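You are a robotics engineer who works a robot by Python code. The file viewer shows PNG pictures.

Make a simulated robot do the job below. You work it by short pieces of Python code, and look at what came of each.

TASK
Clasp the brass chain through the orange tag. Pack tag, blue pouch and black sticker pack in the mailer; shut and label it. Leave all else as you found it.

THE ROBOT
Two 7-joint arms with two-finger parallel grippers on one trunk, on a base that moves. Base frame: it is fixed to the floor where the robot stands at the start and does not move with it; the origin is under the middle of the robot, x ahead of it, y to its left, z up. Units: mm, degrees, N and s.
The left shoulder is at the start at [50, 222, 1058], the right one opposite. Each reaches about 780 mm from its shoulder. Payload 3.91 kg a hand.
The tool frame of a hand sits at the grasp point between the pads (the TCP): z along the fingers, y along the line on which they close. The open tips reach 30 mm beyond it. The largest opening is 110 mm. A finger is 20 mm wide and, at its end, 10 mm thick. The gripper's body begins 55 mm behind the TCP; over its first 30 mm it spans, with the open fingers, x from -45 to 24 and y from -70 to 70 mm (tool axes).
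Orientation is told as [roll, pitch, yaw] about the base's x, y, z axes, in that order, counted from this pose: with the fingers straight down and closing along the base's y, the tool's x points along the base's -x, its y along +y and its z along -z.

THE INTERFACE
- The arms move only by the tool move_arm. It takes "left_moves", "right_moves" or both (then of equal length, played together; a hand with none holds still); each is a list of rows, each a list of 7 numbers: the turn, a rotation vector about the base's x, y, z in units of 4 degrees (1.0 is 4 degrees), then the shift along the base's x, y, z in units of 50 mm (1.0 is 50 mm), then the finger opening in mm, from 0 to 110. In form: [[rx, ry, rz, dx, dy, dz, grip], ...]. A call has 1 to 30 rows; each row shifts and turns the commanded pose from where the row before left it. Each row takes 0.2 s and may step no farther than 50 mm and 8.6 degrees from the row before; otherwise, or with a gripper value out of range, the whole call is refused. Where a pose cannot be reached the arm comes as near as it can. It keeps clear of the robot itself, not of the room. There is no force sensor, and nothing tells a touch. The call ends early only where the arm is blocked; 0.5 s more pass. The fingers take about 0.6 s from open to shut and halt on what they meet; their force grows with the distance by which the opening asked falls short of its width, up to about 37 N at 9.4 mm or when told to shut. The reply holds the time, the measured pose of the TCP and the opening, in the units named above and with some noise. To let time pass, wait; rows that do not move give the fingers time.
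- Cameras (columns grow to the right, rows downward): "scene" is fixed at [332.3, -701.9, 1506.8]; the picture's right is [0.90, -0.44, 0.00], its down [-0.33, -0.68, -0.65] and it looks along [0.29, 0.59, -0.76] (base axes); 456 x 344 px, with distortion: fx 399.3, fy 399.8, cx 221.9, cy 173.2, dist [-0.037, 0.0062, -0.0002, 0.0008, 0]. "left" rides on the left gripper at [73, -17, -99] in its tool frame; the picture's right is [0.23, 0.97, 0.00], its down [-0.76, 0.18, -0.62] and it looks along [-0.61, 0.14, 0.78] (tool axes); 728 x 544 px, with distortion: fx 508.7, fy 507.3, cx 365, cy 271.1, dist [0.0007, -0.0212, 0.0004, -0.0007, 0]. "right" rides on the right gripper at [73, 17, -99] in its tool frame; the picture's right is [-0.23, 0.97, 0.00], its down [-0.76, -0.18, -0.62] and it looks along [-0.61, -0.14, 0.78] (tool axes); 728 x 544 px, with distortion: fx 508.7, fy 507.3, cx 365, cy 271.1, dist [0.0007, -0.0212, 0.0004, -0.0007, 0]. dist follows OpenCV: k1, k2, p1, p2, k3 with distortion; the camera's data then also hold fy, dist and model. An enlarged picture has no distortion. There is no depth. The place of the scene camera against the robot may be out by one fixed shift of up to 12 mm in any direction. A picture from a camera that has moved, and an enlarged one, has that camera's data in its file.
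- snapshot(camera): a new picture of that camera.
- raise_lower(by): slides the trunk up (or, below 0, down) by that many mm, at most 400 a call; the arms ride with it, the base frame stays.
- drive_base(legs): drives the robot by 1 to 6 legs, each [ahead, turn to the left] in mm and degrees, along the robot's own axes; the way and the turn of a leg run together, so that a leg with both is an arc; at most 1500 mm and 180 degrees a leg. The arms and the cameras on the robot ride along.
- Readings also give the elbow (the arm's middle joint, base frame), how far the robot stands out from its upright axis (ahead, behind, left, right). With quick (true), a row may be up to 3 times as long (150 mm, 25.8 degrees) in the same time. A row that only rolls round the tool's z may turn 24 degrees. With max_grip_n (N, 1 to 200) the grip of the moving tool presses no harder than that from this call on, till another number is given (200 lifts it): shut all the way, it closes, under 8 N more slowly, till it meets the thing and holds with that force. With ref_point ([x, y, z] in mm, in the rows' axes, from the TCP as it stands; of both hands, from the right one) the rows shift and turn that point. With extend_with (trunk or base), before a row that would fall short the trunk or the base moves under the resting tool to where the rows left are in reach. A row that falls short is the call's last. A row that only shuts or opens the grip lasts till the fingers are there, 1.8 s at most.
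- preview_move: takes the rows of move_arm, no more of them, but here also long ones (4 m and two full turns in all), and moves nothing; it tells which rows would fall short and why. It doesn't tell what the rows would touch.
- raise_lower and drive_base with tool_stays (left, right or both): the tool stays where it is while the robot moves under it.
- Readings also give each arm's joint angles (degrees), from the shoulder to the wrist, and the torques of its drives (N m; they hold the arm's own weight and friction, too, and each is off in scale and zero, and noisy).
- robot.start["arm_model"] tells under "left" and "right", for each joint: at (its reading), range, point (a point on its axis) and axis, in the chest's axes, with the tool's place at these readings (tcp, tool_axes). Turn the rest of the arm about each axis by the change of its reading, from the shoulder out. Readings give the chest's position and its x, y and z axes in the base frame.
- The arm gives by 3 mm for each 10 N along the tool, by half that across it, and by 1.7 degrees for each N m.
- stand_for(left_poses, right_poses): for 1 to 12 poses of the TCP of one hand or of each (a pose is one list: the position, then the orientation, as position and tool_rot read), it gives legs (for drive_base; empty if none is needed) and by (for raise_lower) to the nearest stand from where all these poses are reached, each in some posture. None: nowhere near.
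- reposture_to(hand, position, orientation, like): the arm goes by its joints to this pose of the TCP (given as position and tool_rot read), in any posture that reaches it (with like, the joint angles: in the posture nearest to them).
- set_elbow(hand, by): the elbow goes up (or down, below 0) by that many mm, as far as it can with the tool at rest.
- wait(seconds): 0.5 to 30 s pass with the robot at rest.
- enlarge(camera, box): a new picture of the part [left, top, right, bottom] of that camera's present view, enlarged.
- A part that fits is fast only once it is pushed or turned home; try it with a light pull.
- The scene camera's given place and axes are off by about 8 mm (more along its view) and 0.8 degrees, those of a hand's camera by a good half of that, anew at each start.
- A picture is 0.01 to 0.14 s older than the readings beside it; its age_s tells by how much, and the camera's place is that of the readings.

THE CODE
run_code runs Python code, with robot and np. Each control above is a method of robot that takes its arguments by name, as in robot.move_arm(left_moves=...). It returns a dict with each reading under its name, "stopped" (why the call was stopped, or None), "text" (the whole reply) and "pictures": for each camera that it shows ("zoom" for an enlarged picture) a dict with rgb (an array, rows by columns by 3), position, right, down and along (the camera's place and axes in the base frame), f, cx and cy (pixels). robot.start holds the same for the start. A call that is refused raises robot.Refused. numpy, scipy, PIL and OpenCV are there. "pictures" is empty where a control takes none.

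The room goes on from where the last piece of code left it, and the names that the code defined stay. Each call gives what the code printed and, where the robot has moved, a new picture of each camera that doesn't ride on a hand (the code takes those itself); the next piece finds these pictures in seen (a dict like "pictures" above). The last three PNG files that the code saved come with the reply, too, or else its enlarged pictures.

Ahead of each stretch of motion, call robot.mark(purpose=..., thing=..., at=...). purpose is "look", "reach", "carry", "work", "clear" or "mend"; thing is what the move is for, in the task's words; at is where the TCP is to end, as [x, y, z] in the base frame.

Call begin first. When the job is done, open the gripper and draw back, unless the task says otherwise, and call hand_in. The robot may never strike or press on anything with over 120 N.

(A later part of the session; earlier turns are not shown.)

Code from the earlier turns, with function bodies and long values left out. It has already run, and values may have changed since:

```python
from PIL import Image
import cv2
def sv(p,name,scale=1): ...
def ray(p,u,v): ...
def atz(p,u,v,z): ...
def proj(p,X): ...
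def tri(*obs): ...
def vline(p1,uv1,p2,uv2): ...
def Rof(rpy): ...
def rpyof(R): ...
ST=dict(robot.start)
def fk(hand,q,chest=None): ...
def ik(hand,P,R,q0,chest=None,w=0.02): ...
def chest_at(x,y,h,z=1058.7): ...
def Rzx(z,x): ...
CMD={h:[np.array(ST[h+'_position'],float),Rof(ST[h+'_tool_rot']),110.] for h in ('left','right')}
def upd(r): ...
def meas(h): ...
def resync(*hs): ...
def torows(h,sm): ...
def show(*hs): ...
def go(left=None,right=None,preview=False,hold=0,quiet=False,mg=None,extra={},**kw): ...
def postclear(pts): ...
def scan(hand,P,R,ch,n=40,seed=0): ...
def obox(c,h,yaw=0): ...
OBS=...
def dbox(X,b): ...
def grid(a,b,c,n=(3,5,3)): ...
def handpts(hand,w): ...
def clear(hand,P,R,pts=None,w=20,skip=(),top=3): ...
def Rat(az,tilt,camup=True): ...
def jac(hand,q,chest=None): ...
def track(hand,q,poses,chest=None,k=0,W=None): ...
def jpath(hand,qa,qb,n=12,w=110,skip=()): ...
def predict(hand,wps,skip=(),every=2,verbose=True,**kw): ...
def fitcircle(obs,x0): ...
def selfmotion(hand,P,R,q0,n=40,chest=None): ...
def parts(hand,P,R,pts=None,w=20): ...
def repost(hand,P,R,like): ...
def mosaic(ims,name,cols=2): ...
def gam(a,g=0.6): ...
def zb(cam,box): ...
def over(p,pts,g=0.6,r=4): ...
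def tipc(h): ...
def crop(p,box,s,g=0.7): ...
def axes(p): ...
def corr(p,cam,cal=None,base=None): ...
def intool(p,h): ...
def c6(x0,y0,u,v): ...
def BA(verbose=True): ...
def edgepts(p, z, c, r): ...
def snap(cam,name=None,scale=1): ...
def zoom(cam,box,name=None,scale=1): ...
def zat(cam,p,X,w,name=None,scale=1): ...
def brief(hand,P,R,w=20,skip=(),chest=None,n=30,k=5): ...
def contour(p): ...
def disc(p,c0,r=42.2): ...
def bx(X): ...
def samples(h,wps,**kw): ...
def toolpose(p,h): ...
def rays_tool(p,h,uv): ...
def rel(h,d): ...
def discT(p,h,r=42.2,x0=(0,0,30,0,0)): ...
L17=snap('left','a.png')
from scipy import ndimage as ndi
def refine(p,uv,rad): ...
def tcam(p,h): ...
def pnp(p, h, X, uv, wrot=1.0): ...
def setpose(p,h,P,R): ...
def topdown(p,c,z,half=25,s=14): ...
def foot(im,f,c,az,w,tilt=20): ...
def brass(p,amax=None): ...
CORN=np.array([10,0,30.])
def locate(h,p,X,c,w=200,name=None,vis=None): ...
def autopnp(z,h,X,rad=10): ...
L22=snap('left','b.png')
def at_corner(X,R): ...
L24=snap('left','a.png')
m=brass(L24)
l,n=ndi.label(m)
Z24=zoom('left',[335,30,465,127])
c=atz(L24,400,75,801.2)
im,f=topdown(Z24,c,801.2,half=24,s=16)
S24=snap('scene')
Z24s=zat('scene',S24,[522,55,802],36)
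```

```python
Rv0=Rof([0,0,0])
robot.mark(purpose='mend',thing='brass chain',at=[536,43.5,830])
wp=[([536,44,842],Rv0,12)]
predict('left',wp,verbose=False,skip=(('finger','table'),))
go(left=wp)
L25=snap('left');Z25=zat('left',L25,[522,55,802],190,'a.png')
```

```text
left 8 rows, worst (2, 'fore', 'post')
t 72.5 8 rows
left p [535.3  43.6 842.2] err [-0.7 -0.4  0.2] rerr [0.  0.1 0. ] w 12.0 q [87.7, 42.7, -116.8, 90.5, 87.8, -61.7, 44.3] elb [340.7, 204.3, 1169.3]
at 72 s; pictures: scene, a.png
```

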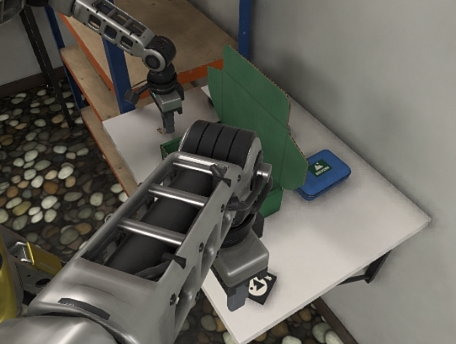

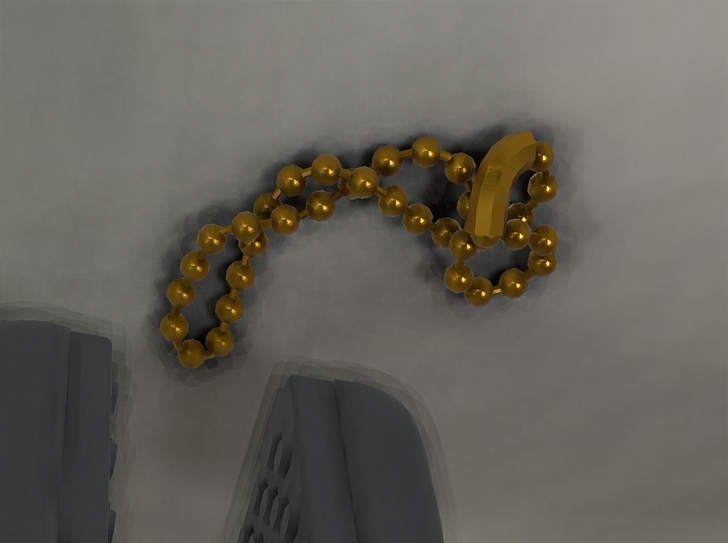

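```python
pairs=dict(tip=((173,398),(190,353)),a1=((197,310),(174,327)),a2=((281,253),(181,292)),a3=((378,237),(195,264)),a4=((475,225),(212,238)),a5=((574,270),(246,226)),
 b1=((255,418),(219,342)),b2=((344,372),(229,309)),b3=((436,328),(240,274)),c1=((740,243),(291,179)),c2=((833,297),(326,169)),c3=((881,395),(363,182)),
 d1=((953,376),(387,160)),d2=((1036,426),(426,151)),d3=((1066,518),(460,167)),e1=((932,677),(464,246)),e2=((853,727),(459,278)),e3=((850,775),(478,291)),e4=((921,808),(513,283)),e5=((1017,820),(541,261)),e6=((1073,795),(543,239)),e7=((1050,757),(516,234)),
 mouth=((1008,715),(486,232)),ball1=((1227,637),(540,156)),ball2=((1163,688),(542,186)))
C3={}
for k,(a,b) in pairs.items():
    X,e=tri((Z24,a[0]/2,a[1]/2),(Z25,*b));C3[k]=X;print(k,X,np.round(e[0],2))
for uv17,uv22,uv24 in (((415,330),(421,230),(603,330)),((516,230),(522,300),(716,300))):
    print(vline(L17,uv17,L24,uv24)[0],vline(L22,uv22,L24,uv24)[0])
print(ST['left_joint torques'])
```

```text
tip [533.2  43.9 800.8] 0.78
a1 [531.3  42.1 800.5] 0.69
a2 [528.4  42.  800.1] 0.73
a3 [525.3  42.4 801.1] 0.76
a4 [522.6  43.1 801.8] 0.74
a5 [520.7  45.3 802.4] 0.71
b1 [532.   46.  800.1] 0.68
b2 [529.   46.1 800. ] 0.69
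b3 [525.9  46.2 800. ] 0.76
c1 [517.1  48.  800.5] 0.71
c2 [515.4  50.2 801.4] 0.72
c3 [515.4  53.  802.3] 0.71
d1 [514.1  54.7 800.4] 0.69
d2 [512.9  57.4 800.2] 0.71
d3 [513.3  60.1 800.8] 0.72
e1 [518.7  62.  802.2] 0.64
e2 [521.6  62.6 802. ] 0.72
e3 [522.8  64.7 801.1] 0.77
e4 [521.9  67.4 800.3] 0.75
e5 [519.3  68.7 801. ] 0.75
e6 [517.   67.8 802.3] 0.75
e7 [516.4  65.2 803.7] 0.74
mouth [516.4  62.7 804.5] 0.78
ball1 [510.8  65.5 801.6] 0.71
ball2 [513.4  66.7 800.9] 0.76
[498.2 210.2 823.3] [498.6 213.9 810.8]
[449.4 225.7 770.7] [449.7 221.6 863. ]
[13.49, 0.13, 6.11, 0.19, -0.1, -0.18, -0.2]
at 72 s; pictures: none, as the robot has not moved
```

```python
OBS['post']=obox([472.5,230,900],[25,24,900],5.9);OBS['rack']=obox([690,522,1300],[240,295,600],5.9)
P,R=toolpose(Z25,'left')
hp=np.array([atz(Z25,*pairs[k][1],800.1) for k in('a1','a2','b1','b2')]);print((hp-P)@R)
t=((hp-P)@R).mean(0);print(t)
# pad edge 5.5 mm short of the middle of these balls
d=np.array([t[0]-5.0,t[1],t[2]+1.2-30+0.9]);print(d)
robot.mark(purpose='mend',thing='brass chain',at=list(map(float,rel('left',d))))
go(left=[(rel('left',d*[1,1,.55]),None,None),(rel('left',d),None,None)],n=3,ease=False,blend=False)
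print(ST['left_joint torques'])
Za=zoom('left',[290,110,490,260])
go(left=[(None,None,1.8)],hold=2)
Zb_=zoom('left',[290,110,490,260]);r=upd(robot.wait(seconds=0.5));Zc_=zoom('left',[290,110,490,260]);print(ST['left_width'])
mosaic([cv2.resize(gam(z['rgb']),(546,407)) for z in (Za,Zb_,Zc_)],'a.png',3)
```

```text
[[ 5.9 -1.1 40.8]
 [ 9.  -1.3 40.8]
 [ 5.3  2.7 40.8]
 [ 8.4  2.8 40.8]]
[ 7.1  0.8 40.8]
[ 2.1  0.8 12.9]
t 73.5 3 rows
left p [534.9  45.5 829.7] err [1.  0.7 0.6] rerr [0.1 0.  0.1] w 11.9 q [86.1, 42.5, -117.1, 89.6, 86.9, -60.4, 44.4] elb [345.0, 204.5, 1163.6]
[12.72, 0.27, 6.03, 0.5, 0.0, 0.04, -0.2]
t 74.5 3 rows
left p [535.   45.2 829.7] err [1.1 0.4 0.6] rerr [ 0.  -0.   0.1] w 0.2 q [86.1, 42.5, -117.0, 89.6, 86.8, -60.4, 44.4] elb [345.0, 204.5, 1163.6]
0.2
at 75 s; pictures: scene, a.png
```

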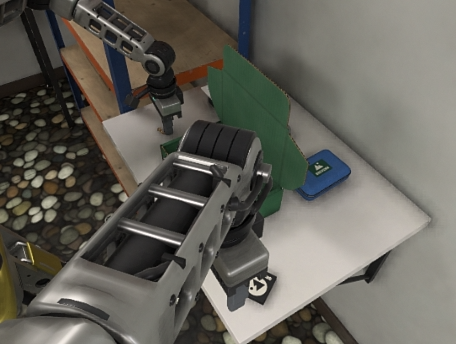

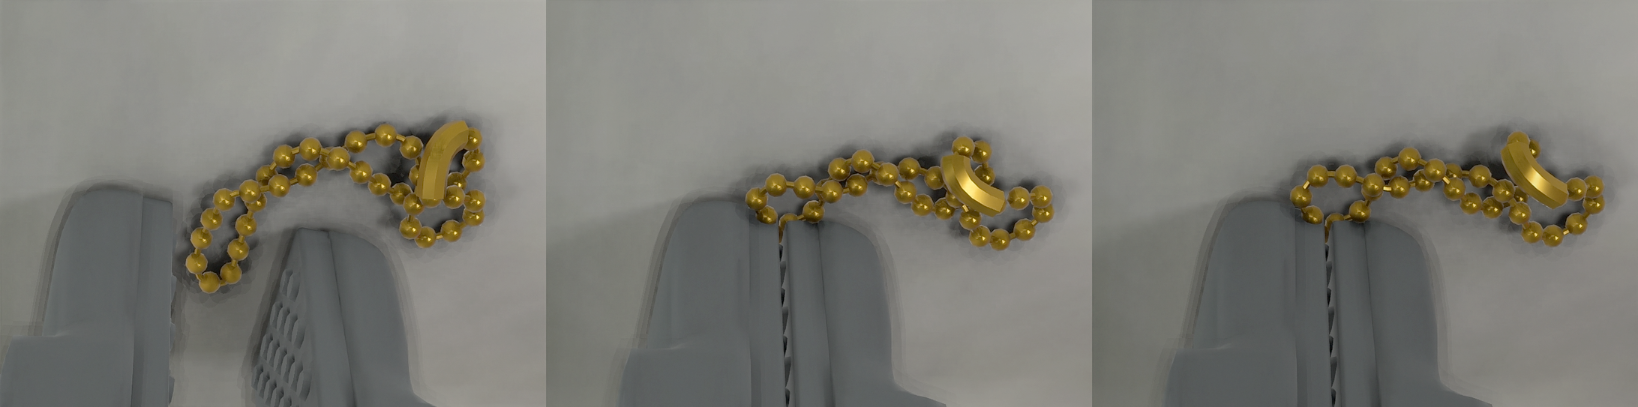

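```python
robot.mark(purpose='mend',thing='brass chain',at=list(map(float,CMD['left'][0]+[-10,0,75])))
go(left=[(CMD['left'][0]+[0,0,12],None,None),(CMD['left'][0]+[-10,0,75],None,None)],step=14)
ims=[]
for i in range(3):
    z=zoom('left',[250,60,510,255]);ims.append(cv2.resize(gam(z['rgb']),(546,407)))
    r=upd(robot.wait(seconds=0.5))
S26=snap('scene');z=zat('scene',S26,CMD['left'][0]+[0,0,-60],60);ims.append(cv2.resize(z['rgb'],(546,407)))
mosaic(ims,'a.png',2)
```

```text
t 77.4 7 rows
left p [523.4  45.6 904. ] err [-0.5  0.8 -0.1] rerr [0.1 0.  0.1] w 0.2 q [95.6, 47.9, -115.1, 99.1, 90.4, -68.7, 46.1] elb [323.1, 222.7, 1197.7]
at 80 s; pictures: scene, a.png
```

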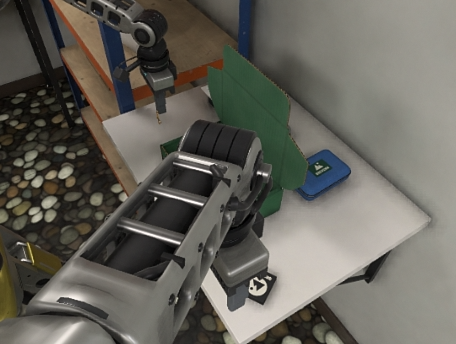

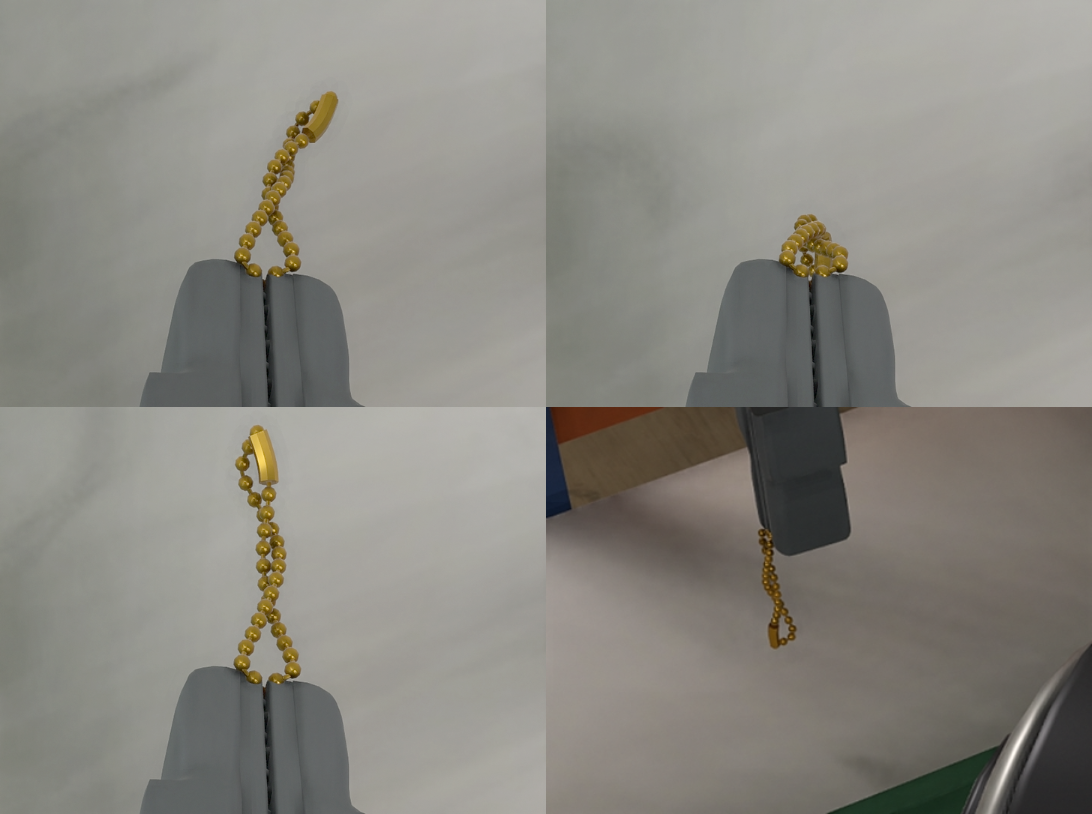

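```python
ims=[]
for i in range(6):
    r=upd(robot.wait(seconds=1.3))
    z=zoom('left',[250,40,510,235]);ims.append(cv2.resize(gam(z['rgb']),(546,407)));print(ST['t'],ST['left_width'])
mosaic(ims,'a.png',3)
```

```text
83.6 0.2
85.1 0.2
86.6 0.2
88.1 0.2
89.6 0.2
91.0 0.2
at 91 s; pictures: scene, a.png
```

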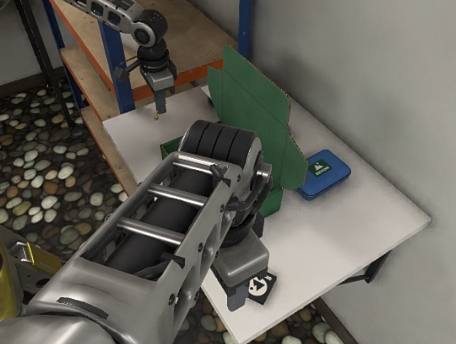

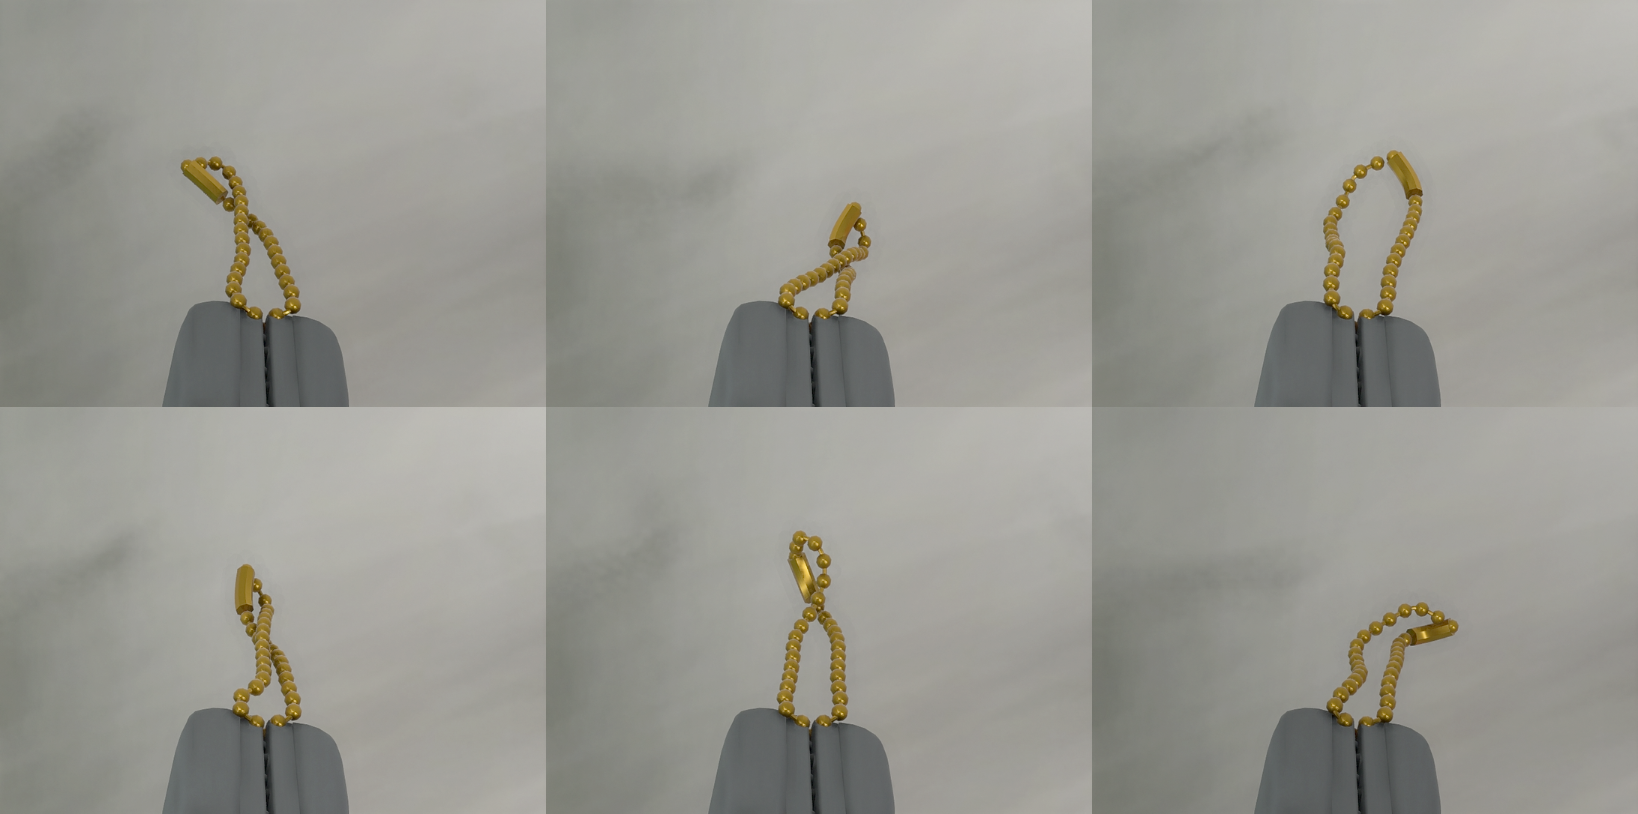

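```python
robot.mark(purpose='reach',thing='brass chain',at=list(map(float,CMD['right'][0])))
def grip(h,g,hold=2,mg=None):
    a={h+'_moves':[[0,0,0,0,0,0,float(g)]]*(1+hold)}
    if mg: a['max_grip_n']=mg
    t0=ST['t'];r=upd(robot.move_arm(**a));CMD[h][2]=g;print(h,'asked',g,'reads',ST[h+'_width'],'t',ST['t'],r['stopped']);return r
for g in (6,2.8,2.2): grip('right',g)
```

```text
right asked 6 reads 5.9 t 92.4 None
right asked 2.8 reads 8.4 t 93.2 None
right asked 2.2 reads 3.4 t 94.5 None
at 95 s; pictures: scene
```

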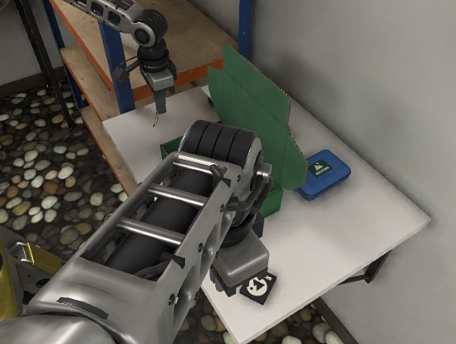

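```python
for i in range(3):
    r=upd(robot.wait(seconds=0.6));print(ST['t'],ST['right_width'],ST['left_width'])
```

```text
97.7 3.4 0.2
98.3 3.4 0.2
99.0 3.4 0.2
at 99 s; pictures: scene
```

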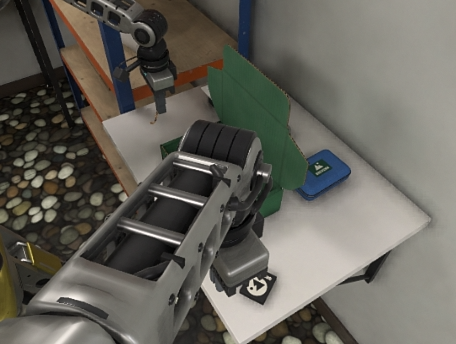

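```python
grip('right',12,0);grip('right',1.8,3);r=upd(robot.wait(seconds=0.6));print(ST['right_width'])
Zr=zoom('right',[290,120,450,240]);Zl_=zoom('left',[290,120,450,240]);mosaic([gam(Zr['rgb']),gam(Zl_['rgb'])],'a.png')
```

```text
right asked 12 reads 11.6 t 102.1 None
right asked 1.8 reads 0.0 t 103.1 None
0.0
at 104 s; pictures: scene, a.png
```

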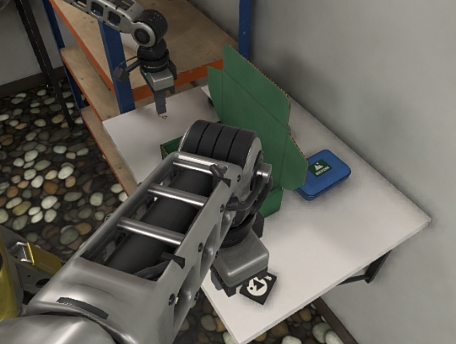

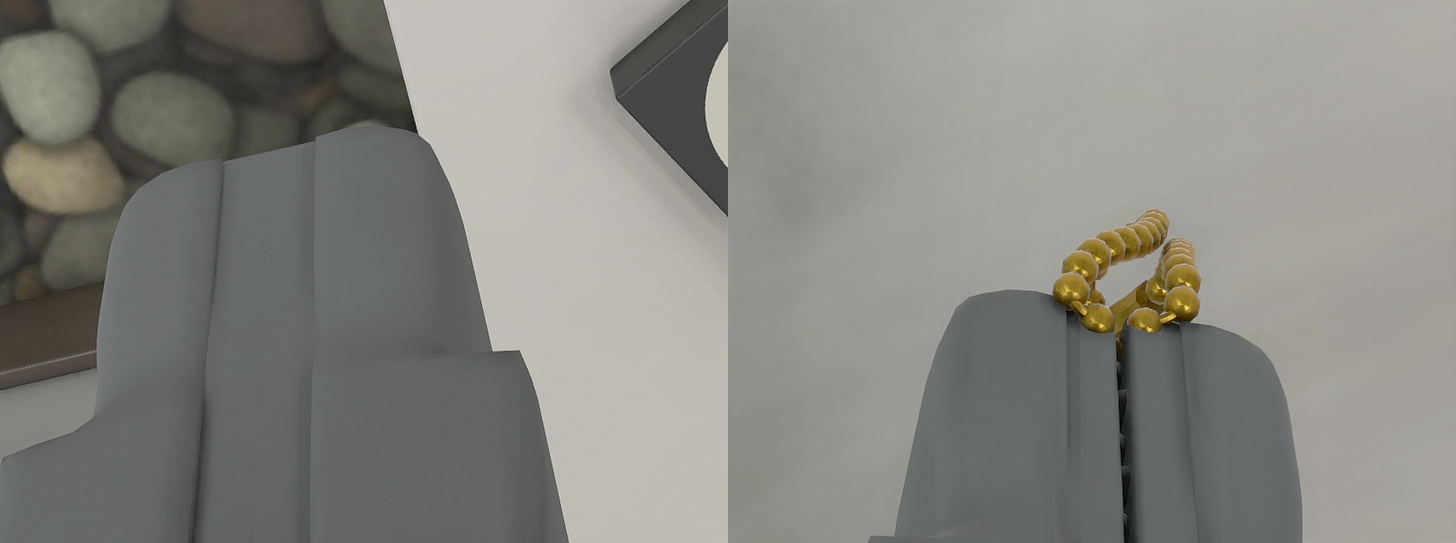

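```python
robot.mark(purpose='mend',thing='brass chain',at=list(map(float,CMD['left'][0])))
grip('left',1.8,2,mg=4)
ims=[]
for i in range(6):
    r=upd(robot.wait(seconds=1.3))
    z=zoom('left',[250,40,510,235]);ims.append(cv2.resize(gam(z['rgb']),(546,407)));print(ST['t'],ST['left_width'])
mosaic(ims,'a.png',3)
```

```text
left asked 1.8 reads 0.2 t 105.1 None
106.5 0.2
108.0 0.2
109.5 0.2
111.0 0.2
112.5 0.2
113.9 0.2
at 114 s; pictures: scene, a.png
```

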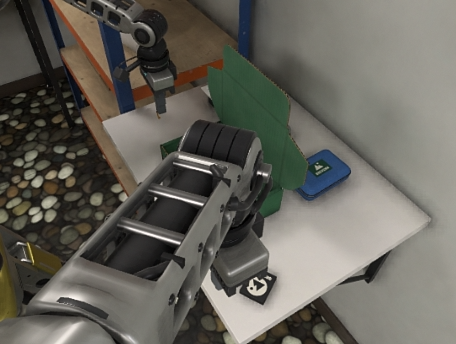

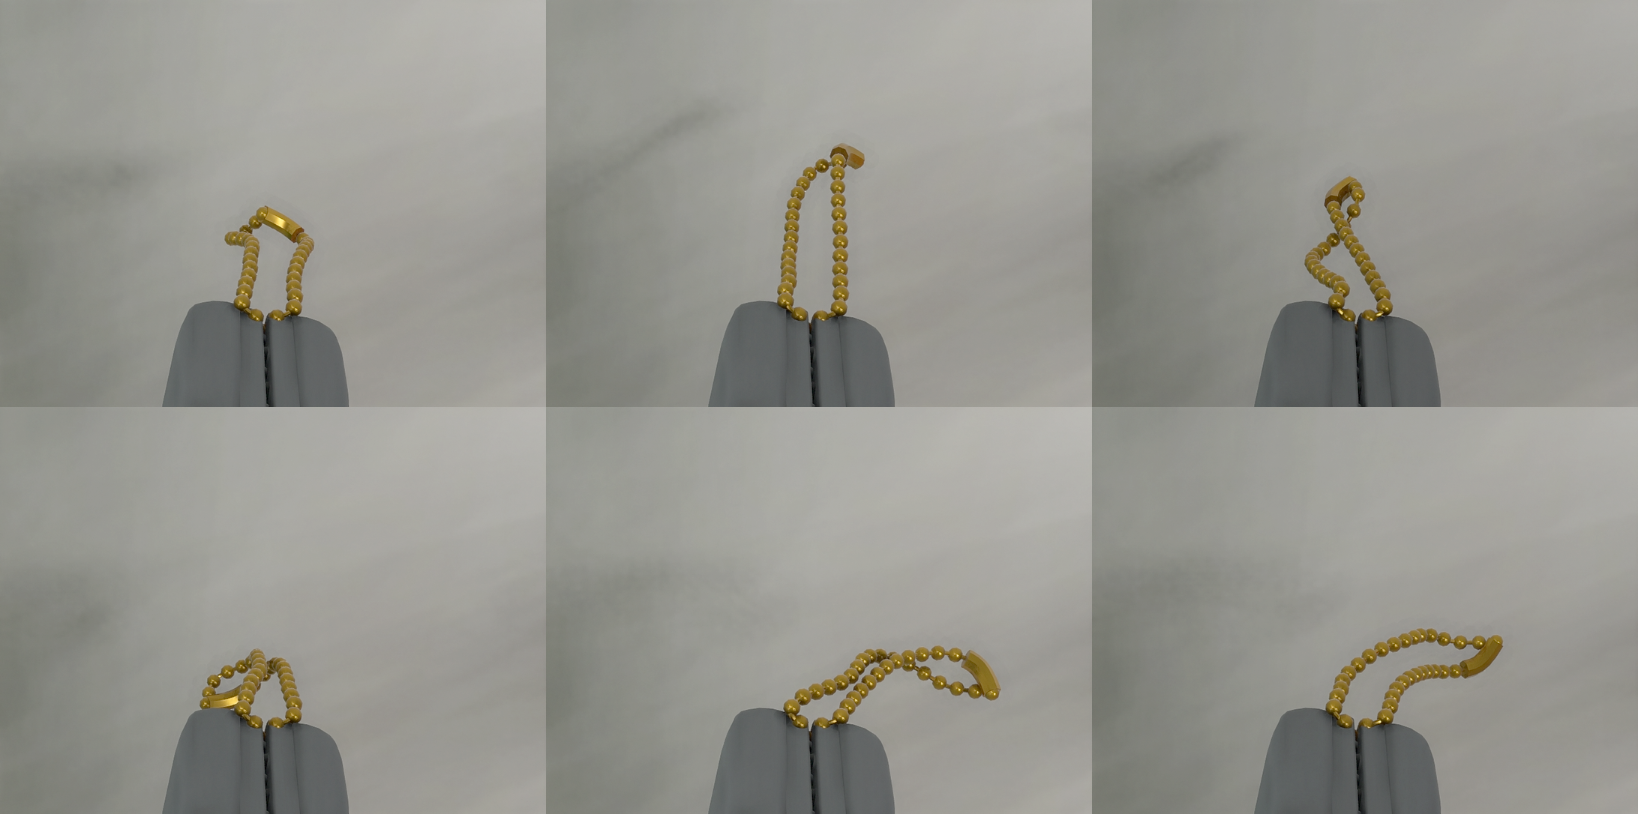

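```python
Rv0=CMD['left'][1]
pts=[[495,40,872],[478,40,865],[474,40,858],[478,40,846],[486,40,832],[497,40,820],[509,40,811],[521,40,806],[533,40,804],[543,40,804],[550,40,812],[546,40,828],[530,40,842]]
gs=[1.8]*9+[12]*4
sm=[(at_corner(p,Rv0),Rv0,g) for p,g in zip(pts,gs)]
qs=track('left',ST['left_joint angles'],sm);print(min(clear('left',P,R,fk('left',q)[2],12,(('finger','table'),),1)[0] for q,(P,R,g) in zip(qs,sm)))
def run(h,sm,mg=None,**kw):
    a={h+'_moves':torows(h,sm)}
    if mg: a['max_grip_n']=mg
    r=upd(robot.move_arm(**a,**kw));CMD[h]=list(sm[-1])
    if r['stopped']: print('STOPPED',r['stopped'],r['text']);resync(h)
    print('t',ST['t']);show(h);return r
```

```text
(14, 'body', 'wings')
at 114 s; pictures: none, as the robot has not moved
```

```python
robot.mark(purpose='carry',thing='brass chain',at=list(map(float,sm[-1][0])))
run('left',sm,mg=200)
L27=snap('left','a.png');Z27=zat('left',L27,[515,40,801],260,'b.png')
```

```text
t 117.2
left p [539.8  41.2 874.1] err [-0.2  1.2  2.1] rerr [0.1 0.  0.1] w 11.9 q [91.3, 43.7, -115.4, 92.6, 89.7, -65.5, 44.6] elb [335.6, 211.4, 1181.6]
at 117 s; pictures: scene, a.png, b.png
```

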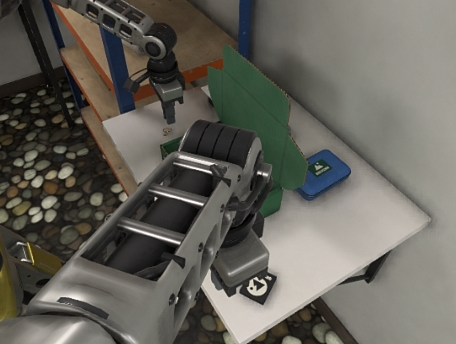

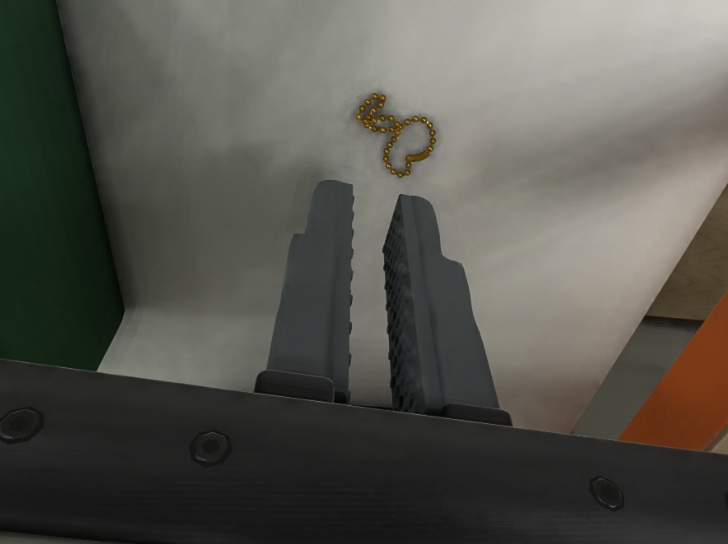

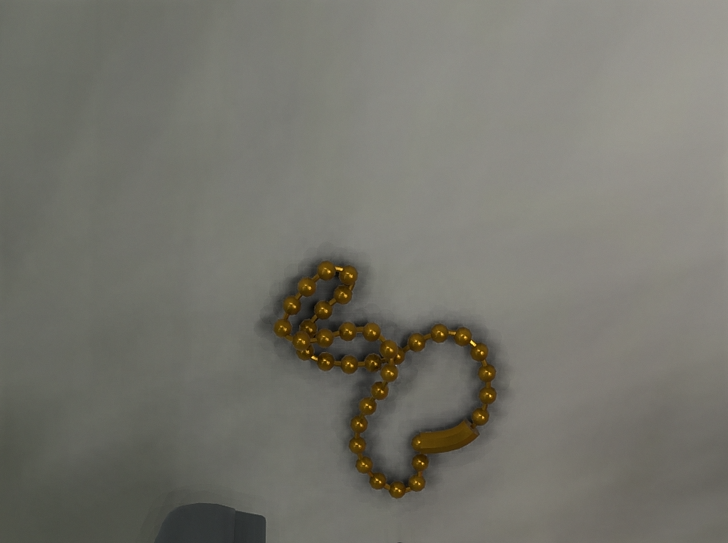

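```python
Z27=zoom('left',[325,80,465,185]);Image.fromarray(gam(Z27['rgb'])).resize((1456,1086),Image.LANCZOS).save('b.png')
c27=atz(L27,400,140,801.2);print(c27,toolpose(Z27,'left')[0])
im,f=topdown(Z27,c27,801.2,half=24,s=16)
for x in range(500,600,10):
    cv2.line(im,f((x,0)),f((x,100)),(0,0,255),1);cv2.putText(im,str(x),(2,f((x,0))[1]-3),0,.45,(255,255,255))
for y in range(10,100,10):
    cv2.line(im,f((400,y)),f((700,y)),(0,0,255),1);cv2.putText(im,str(y),(f((0,y))[0]+3,14),0,.45,(255,255,255))
Image.fromarray(im).save('a.png')
```

```text
[533.4  49.  801.2] [541.5  38.9 872.7]
at 117 s; pictures: b.png, a.png
```

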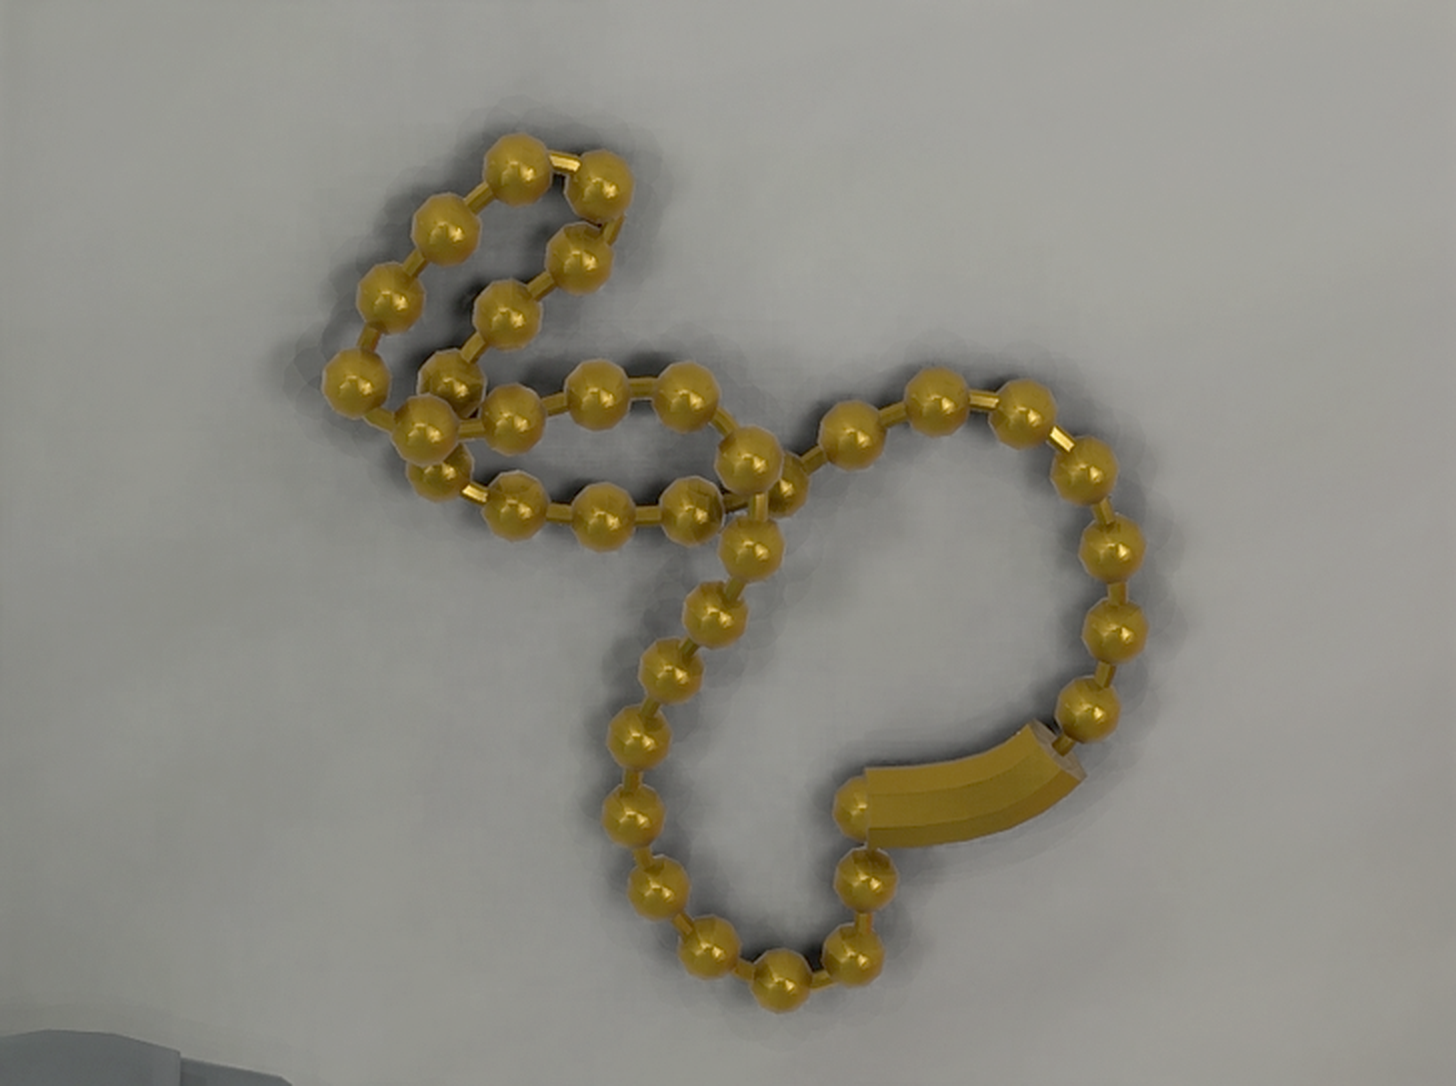

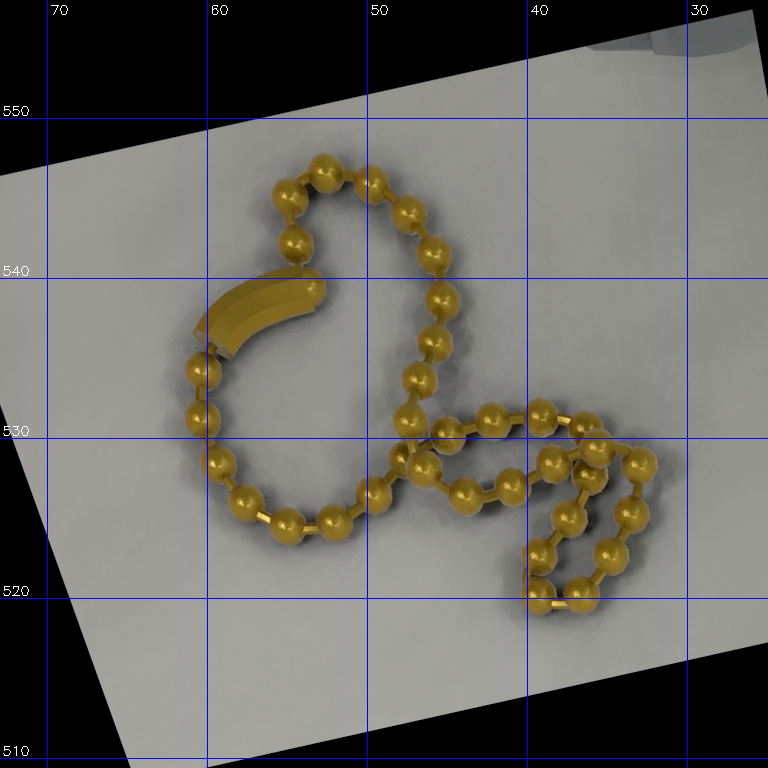

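```python
robot.mark(purpose='reach',thing='brass chain',at=list(map(float,CMD['right'][0])))
grip('right',8,1);grip('right',2.05,3);r=upd(robot.wait(seconds=0.6));print(ST['right_width'])
im,f=topdown(Z27,c27,801.2,half=24,s=16)
cp=np.array([528.0,61.2]);foot(im,f,cp,8,7,20);Image.fromarray(im).save('a.png')
```

```text
right asked 8 reads 7.8 t 118.0 None
right asked 2.05 reads 0.0 t 119.2 None
0.0
at 120 s; pictures: scene, a.png
```

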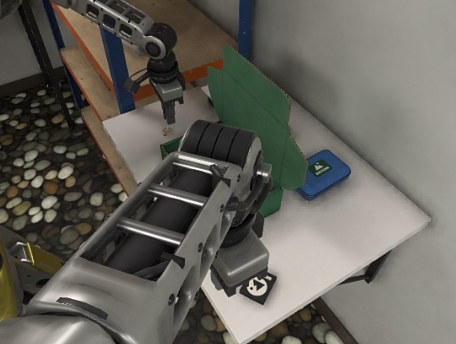

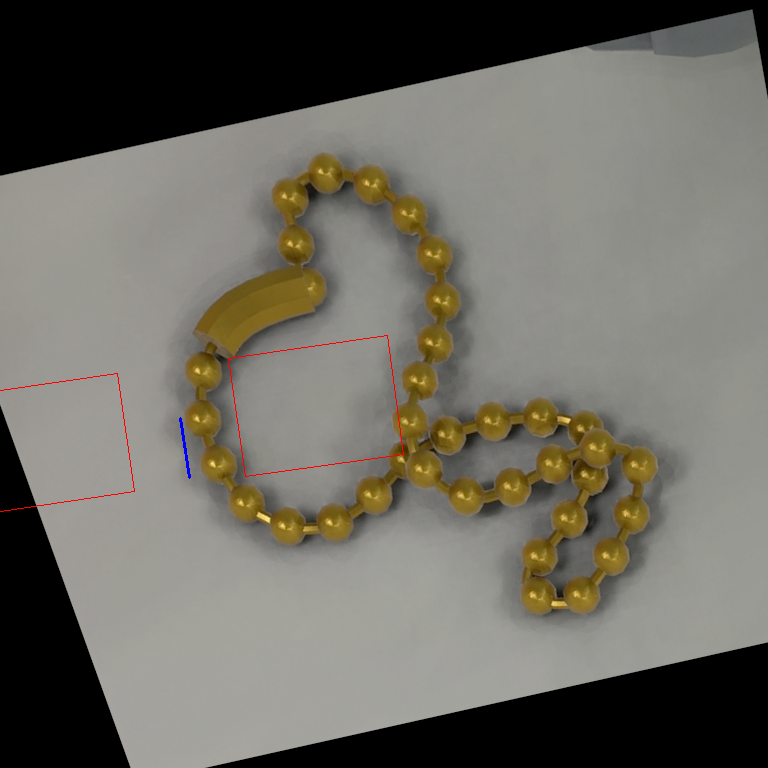

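```python
ims=[gam(zoom('right',[290,120,450,240])['rgb'])]
grip('right',10,1);grip('right',2.25,3);r=upd(robot.wait(seconds=0.6));print(ST['right_width'])
ims.append(gam(zoom('right',[290,120,450,240])['rgb']));mosaic(ims,'a.png')
```

```text
right asked 10 reads 9.8 t 120.6 None
right asked 2.25 reads 2.2 t 121.8 None
2.2
at 122 s; pictures: scene, a.png
```

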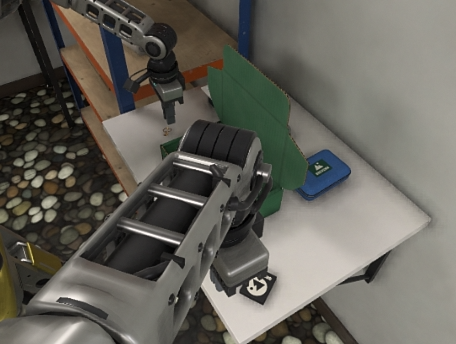

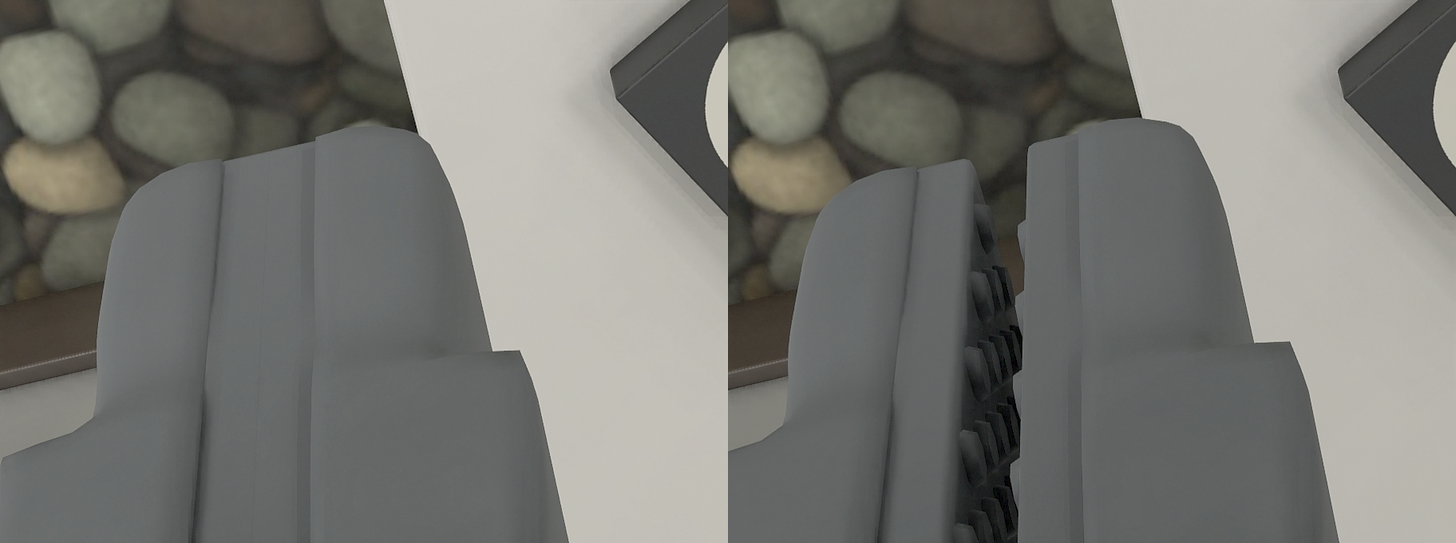

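```python
b27=[(1088,710),(1115,630),(1112,548),(1085,470),(1022,412),(938,400),(850,436),(692,510),(603,516),(515,508),(507,314),(580,260),(598,186),(714,616),(671,671),(639,736),(633,817),(658,888),(709,947),(781,980),(853,957),(867,880)]
b27=refine(Z27,np.array(b27)/2,10);B27=np.array([atz(Z27,u,v,801.2) for u,v in b27])
pit=np.linalg.norm(np.diff(B27,axis=0),axis=1);print(np.round(pit,2).tolist())
def safe(h,wp,m=6,skip=(('finger','table'),),**kw):
    sm=samples(h,wp,**kw);qs=track(h,np.array(ST[h+'_joint angles']),sm)
    w=min(clear(h,P,R,fk(h,q)[2],max(g,0),skip,1)[0] for q,(P,R,g) in zip(qs,sm))
    miss=max(np.linalg.norm(fk(h,q)[0]-P) for q,(P,R,g) in zip(qs,sm))
    print(h,'worst',w,'miss',round(miss,1),'q end',np.round(qs[-1]));assert w[0]>=m and miss<2,'unsafe'
Rk=Rat(10,22,False);cp=np.array([528.3,61.5])
wp=[(at_corner(np.r_[cp,825],Rk),Rk,7),(at_corner(np.r_[cp,808],Rk),None,None)]
safe('left',wp)
robot.mark(purpose='reach',thing='brass chain',at=list(map(float,at_corner(np.r_[cp,800],Rk))))
CMD['left'][2]=7
go(left=wp,step=20)
L28=snap('left');Z28=zat('left',L28,[531,50,803],190,'a.png')
```

```text
[2.99, 2.99, 2.99, 2.96, 2.93, 2.98, 5.93, 3.01, 2.99, 6.6, 3.01, 2.46, 15.35, 2.51, 2.68, 2.94, 2.98, 2.99, 2.95, 2.7, 2.97]
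left worst (19, 'fore', 'post') miss 0.0 q end [  87.   53. -121.  108.   51.  -53.   80.]
t 124.2 6 rows
left p [527.6  59.8 840. ] err [ 1.2 -1.4  0.4] rerr [ 0.2 -0.2 -0.1] w 6.9 q [87.5, 52.8, -120.9, 108.8, 51.0, -53.1, 80.1] elb [302.7, 238.8, 1164.7]
at 124 s; pictures: scene, a.png
```

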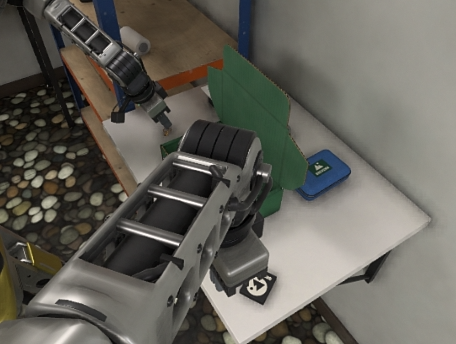

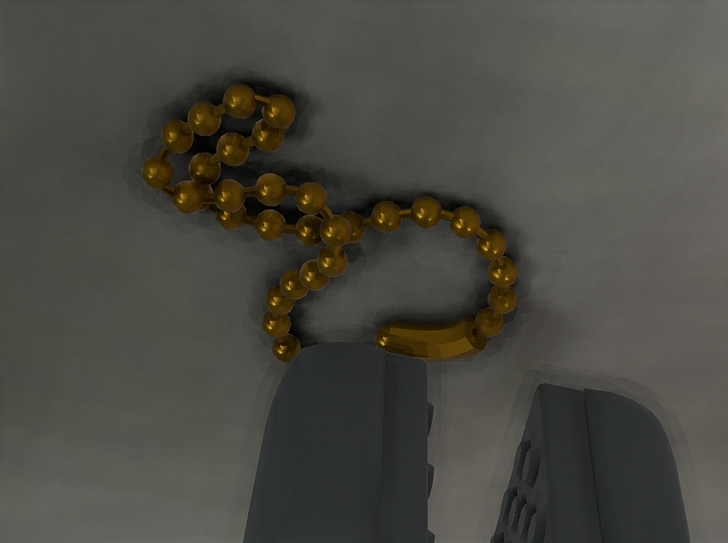

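```python
u28={0:(489,322),1:(503,298),2:(503,271),3:(491,243),4:(465,221),5:(426,211),6:(385,216),8:(270,225),10:(232,149),16:(276,324),17:(286,348)}
ks=list(u28);uv=refine(Z28,[u28[k] for k in ks],10)
P,R,x,e=pnp(Z28,'left',B27[ks],uv);print(x,e,'corner',P+R@CORN,rpyof(R));P28,R28=P,R
q=setpose(Z28,'left',P,R)
print('mouth',tri((Z27,858/2,808/2),(q,389,338)),'cross',tri((Z27,748/2,458/2),(q,335,230)),tri((Z27,751/2,548/2),(q,331,261)))
im,f=topdown(Z27,c27,801.2,half=24,s=16);foot(im,f,cp,10,7,22);Image.fromarray(im).save('a.png')
```

```text
[ 2.3  0.1 -2.2  0.1 -0.1 -0.3] 1.7083134850095463 corner [532.3  60.  807. ] [  0.3 -22.3   9.4]
mouth (array([539.6,  54. , 800.8]), array([0.4, 0.4])) cross (array([527.2,  46.1, 803.4]), array([0., 0.])) (array([530.1,  46.9, 803.7]), array([0.1, 0.1]))
at 124 s; pictures: a.png
```

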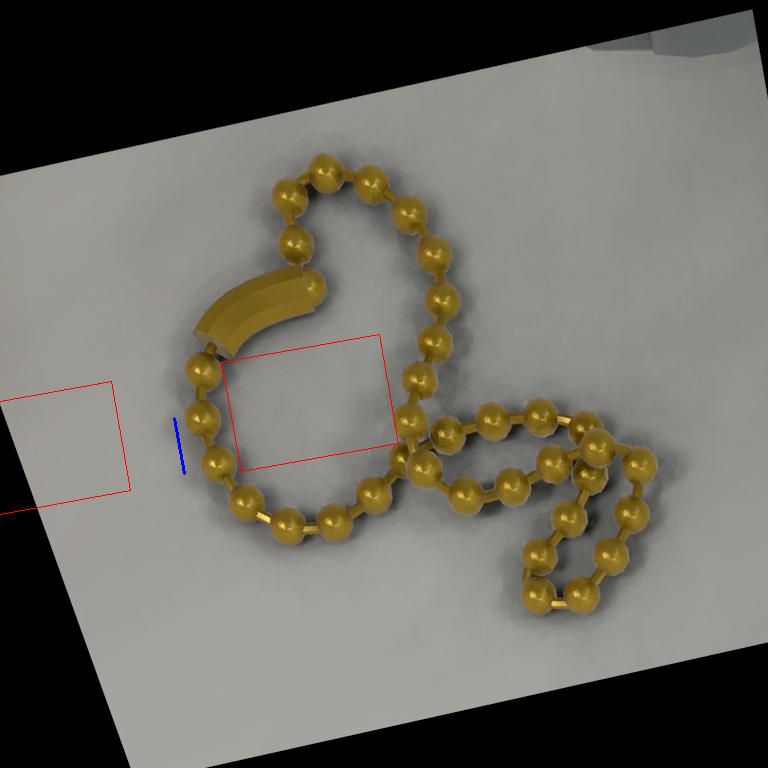

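```python
ks2=[0,1,2,3,4,5,6,8]
P,R,x,e=pnp(Z28,'left',B27[ks2],[uv[ks.index(k)] for k in ks2]);print(x,e,'corner',P+R@CORN,rpyof(R));P28,R28=P,R
q=setpose(Z28,'left',P,R)
print([(k,np.round(tri((Z27,*b27[k]),(q,*u))[0],1).tolist()) for k,u in zip(ks,uv)])
print('cmd corner',CMD['left'][0]+CMD['left'][1]@CORN,'read',meas('left')[0]+meas('left')[1]@CORN, 'cmd at 27', sm[-1][0])
```

```text
[ 3.   0.3 -2.8  0.1 -0.1 -0.5] 1.7559987878342862 corner [533.   60.2 806.4] [  0.3 -22.2   9.2]
[(0, [534.3, 60.5, 800.9]), (1, [531.3, 60.5, 800.9]), (2, [528.4, 59.4, 801.1]), (3, [526.0, 57.5, 801.3]), (4, [524.5, 54.9, 801.3]), (5, [524.7, 52.0, 801.4]), (6, [526.4, 49.6, 801.4]), (8, [531.1, 42.2, 801.3]), (10, [525.0, 37.5, 801.2]), (16, [541.6, 45.9, 801.0]), (17, [544.2, 47.4, 800.9])]
cmd corner [528.3  61.5 808. ] read [529.6  60.3 808.4] cmd at 27 [540.  40. 872.]
at 124 s; pictures: none, as the robot has not moved
```

```python
dv=np.array([-1.85,1.5,-8.8]);P0=CMD['left'][0]
print(ST['left_joint torques'])
go(left=[(P0+dv*[1,1,.4],None,None),(P0+dv,None,None)],n=3,ease=False,blend=False)
print(ST['left_joint torques'])
Za=zoom('left',[270,110,470,260])
Image.fromarray(gam(Za['rgb'])).save('a.png')
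```

```text
[10.83, -0.58, 6.14, 0.27, -0.32, 0.03, -0.28]
t 125.1 3 rows
left p [525.1  62.6 831.3] err [ 0.6 -0.1  0.5] rerr [ 0.2 -0.2 -0.1] w 6.8 q [86.2, 52.9, -121.1, 108.2, 49.7, -52.2, 80.4] elb [302.5, 239.7, 1162.4]
[10.17, -0.91, 6.55, 0.51, -0.48, 0.17, -0.14]
at 125 s; pictures: scene, a.png
```

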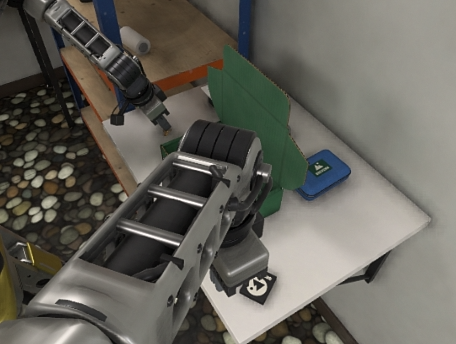

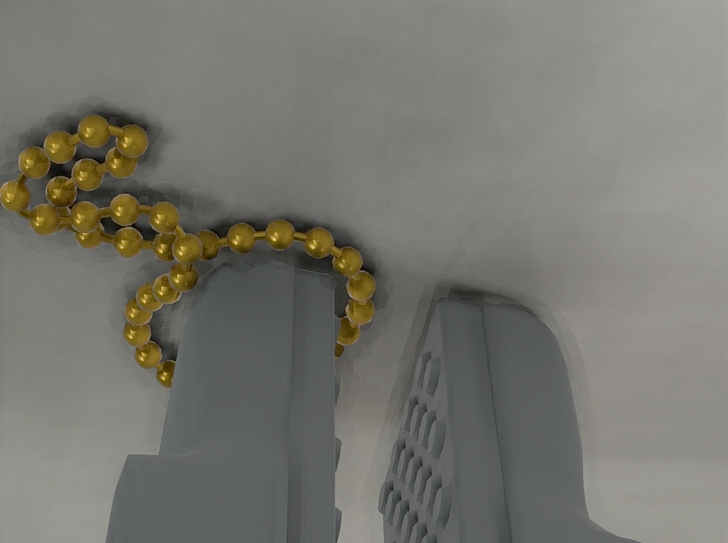

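```python
grip('left',2.22,3)
ims=[]
for i in range(2):
    z=zoom('left',[270,110,470,260]);ims.append(gam(z['rgb']));r=upd(robot.wait(seconds=0.5));print(ST['left_width'])
mosaic(ims,'a.png')
```

```text
left asked 2.22 reads 1.9 t 126.5 None
1.9
1.9
at 128 s; pictures: scene, a.png
```

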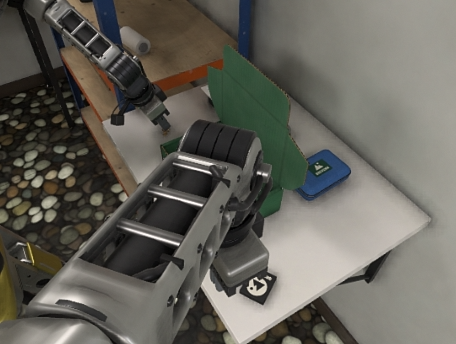

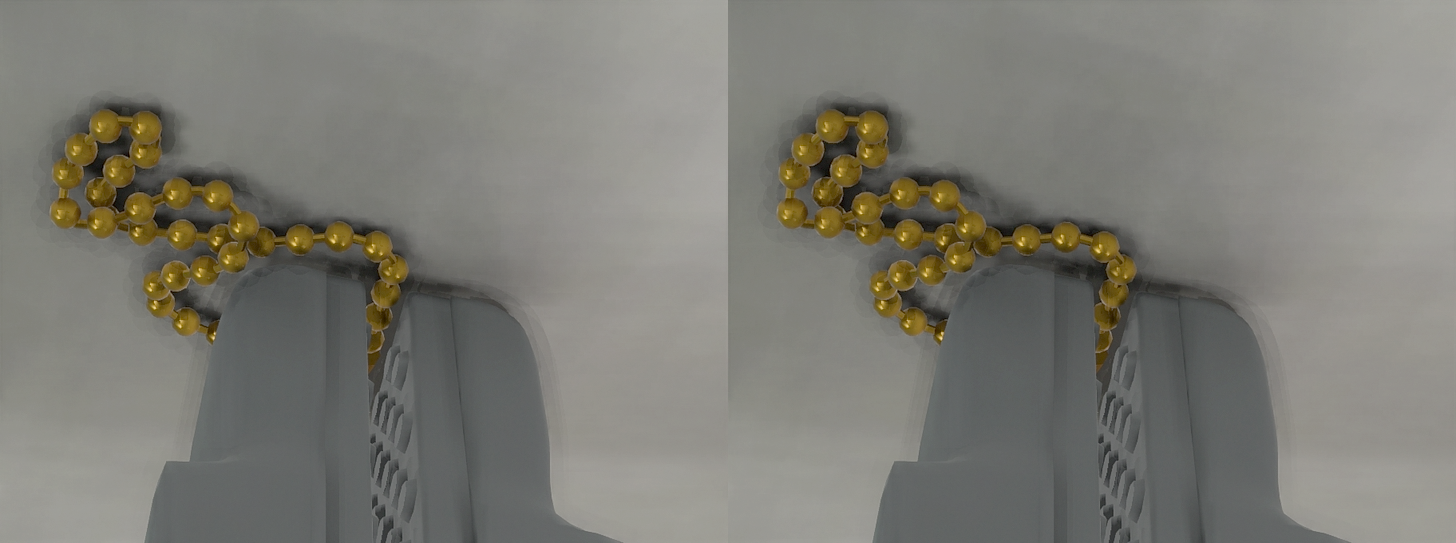

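```python
robot.mark(purpose='carry',thing='brass chain',at=list(map(float,CMD['left'][0]+[-10,-15,80])))
go(left=[(CMD['left'][0]+[0,0,10],None,None),(CMD['left'][0]+[-5,-10,45],None,None),(CMD['left'][0]+[-10,-15,80],None,None)],step=10)
ims=[]
for i in range(3):
    z=zoom('left',[220,20,520,245]);ims.append(cv2.resize(gam(z['rgb']),(546,407)))
    r=upd(robot.wait(seconds=0.7))
S26=snap('scene');z=zat('scene',S26,CMD['left'][0]+[0,0,-60],60);ims.append(cv2.resize(z['rgb'],(546,407)))
mosaic(ims,'a.png',2);print(ST['left_width'])
```

```text
t 130.0 10 rows
left p [514.9  47.9 910.6] err [ 0.4  0.2 -0.2] rerr [ 0.3 -0.1 -0.2] w 1.9 q [95.7, 56.3, -118.0, 118.2, 58.0, -61.8, 78.3] elb [287.7, 251.2, 1194.6]
1.9
at 133 s; pictures: scene, a.png
```

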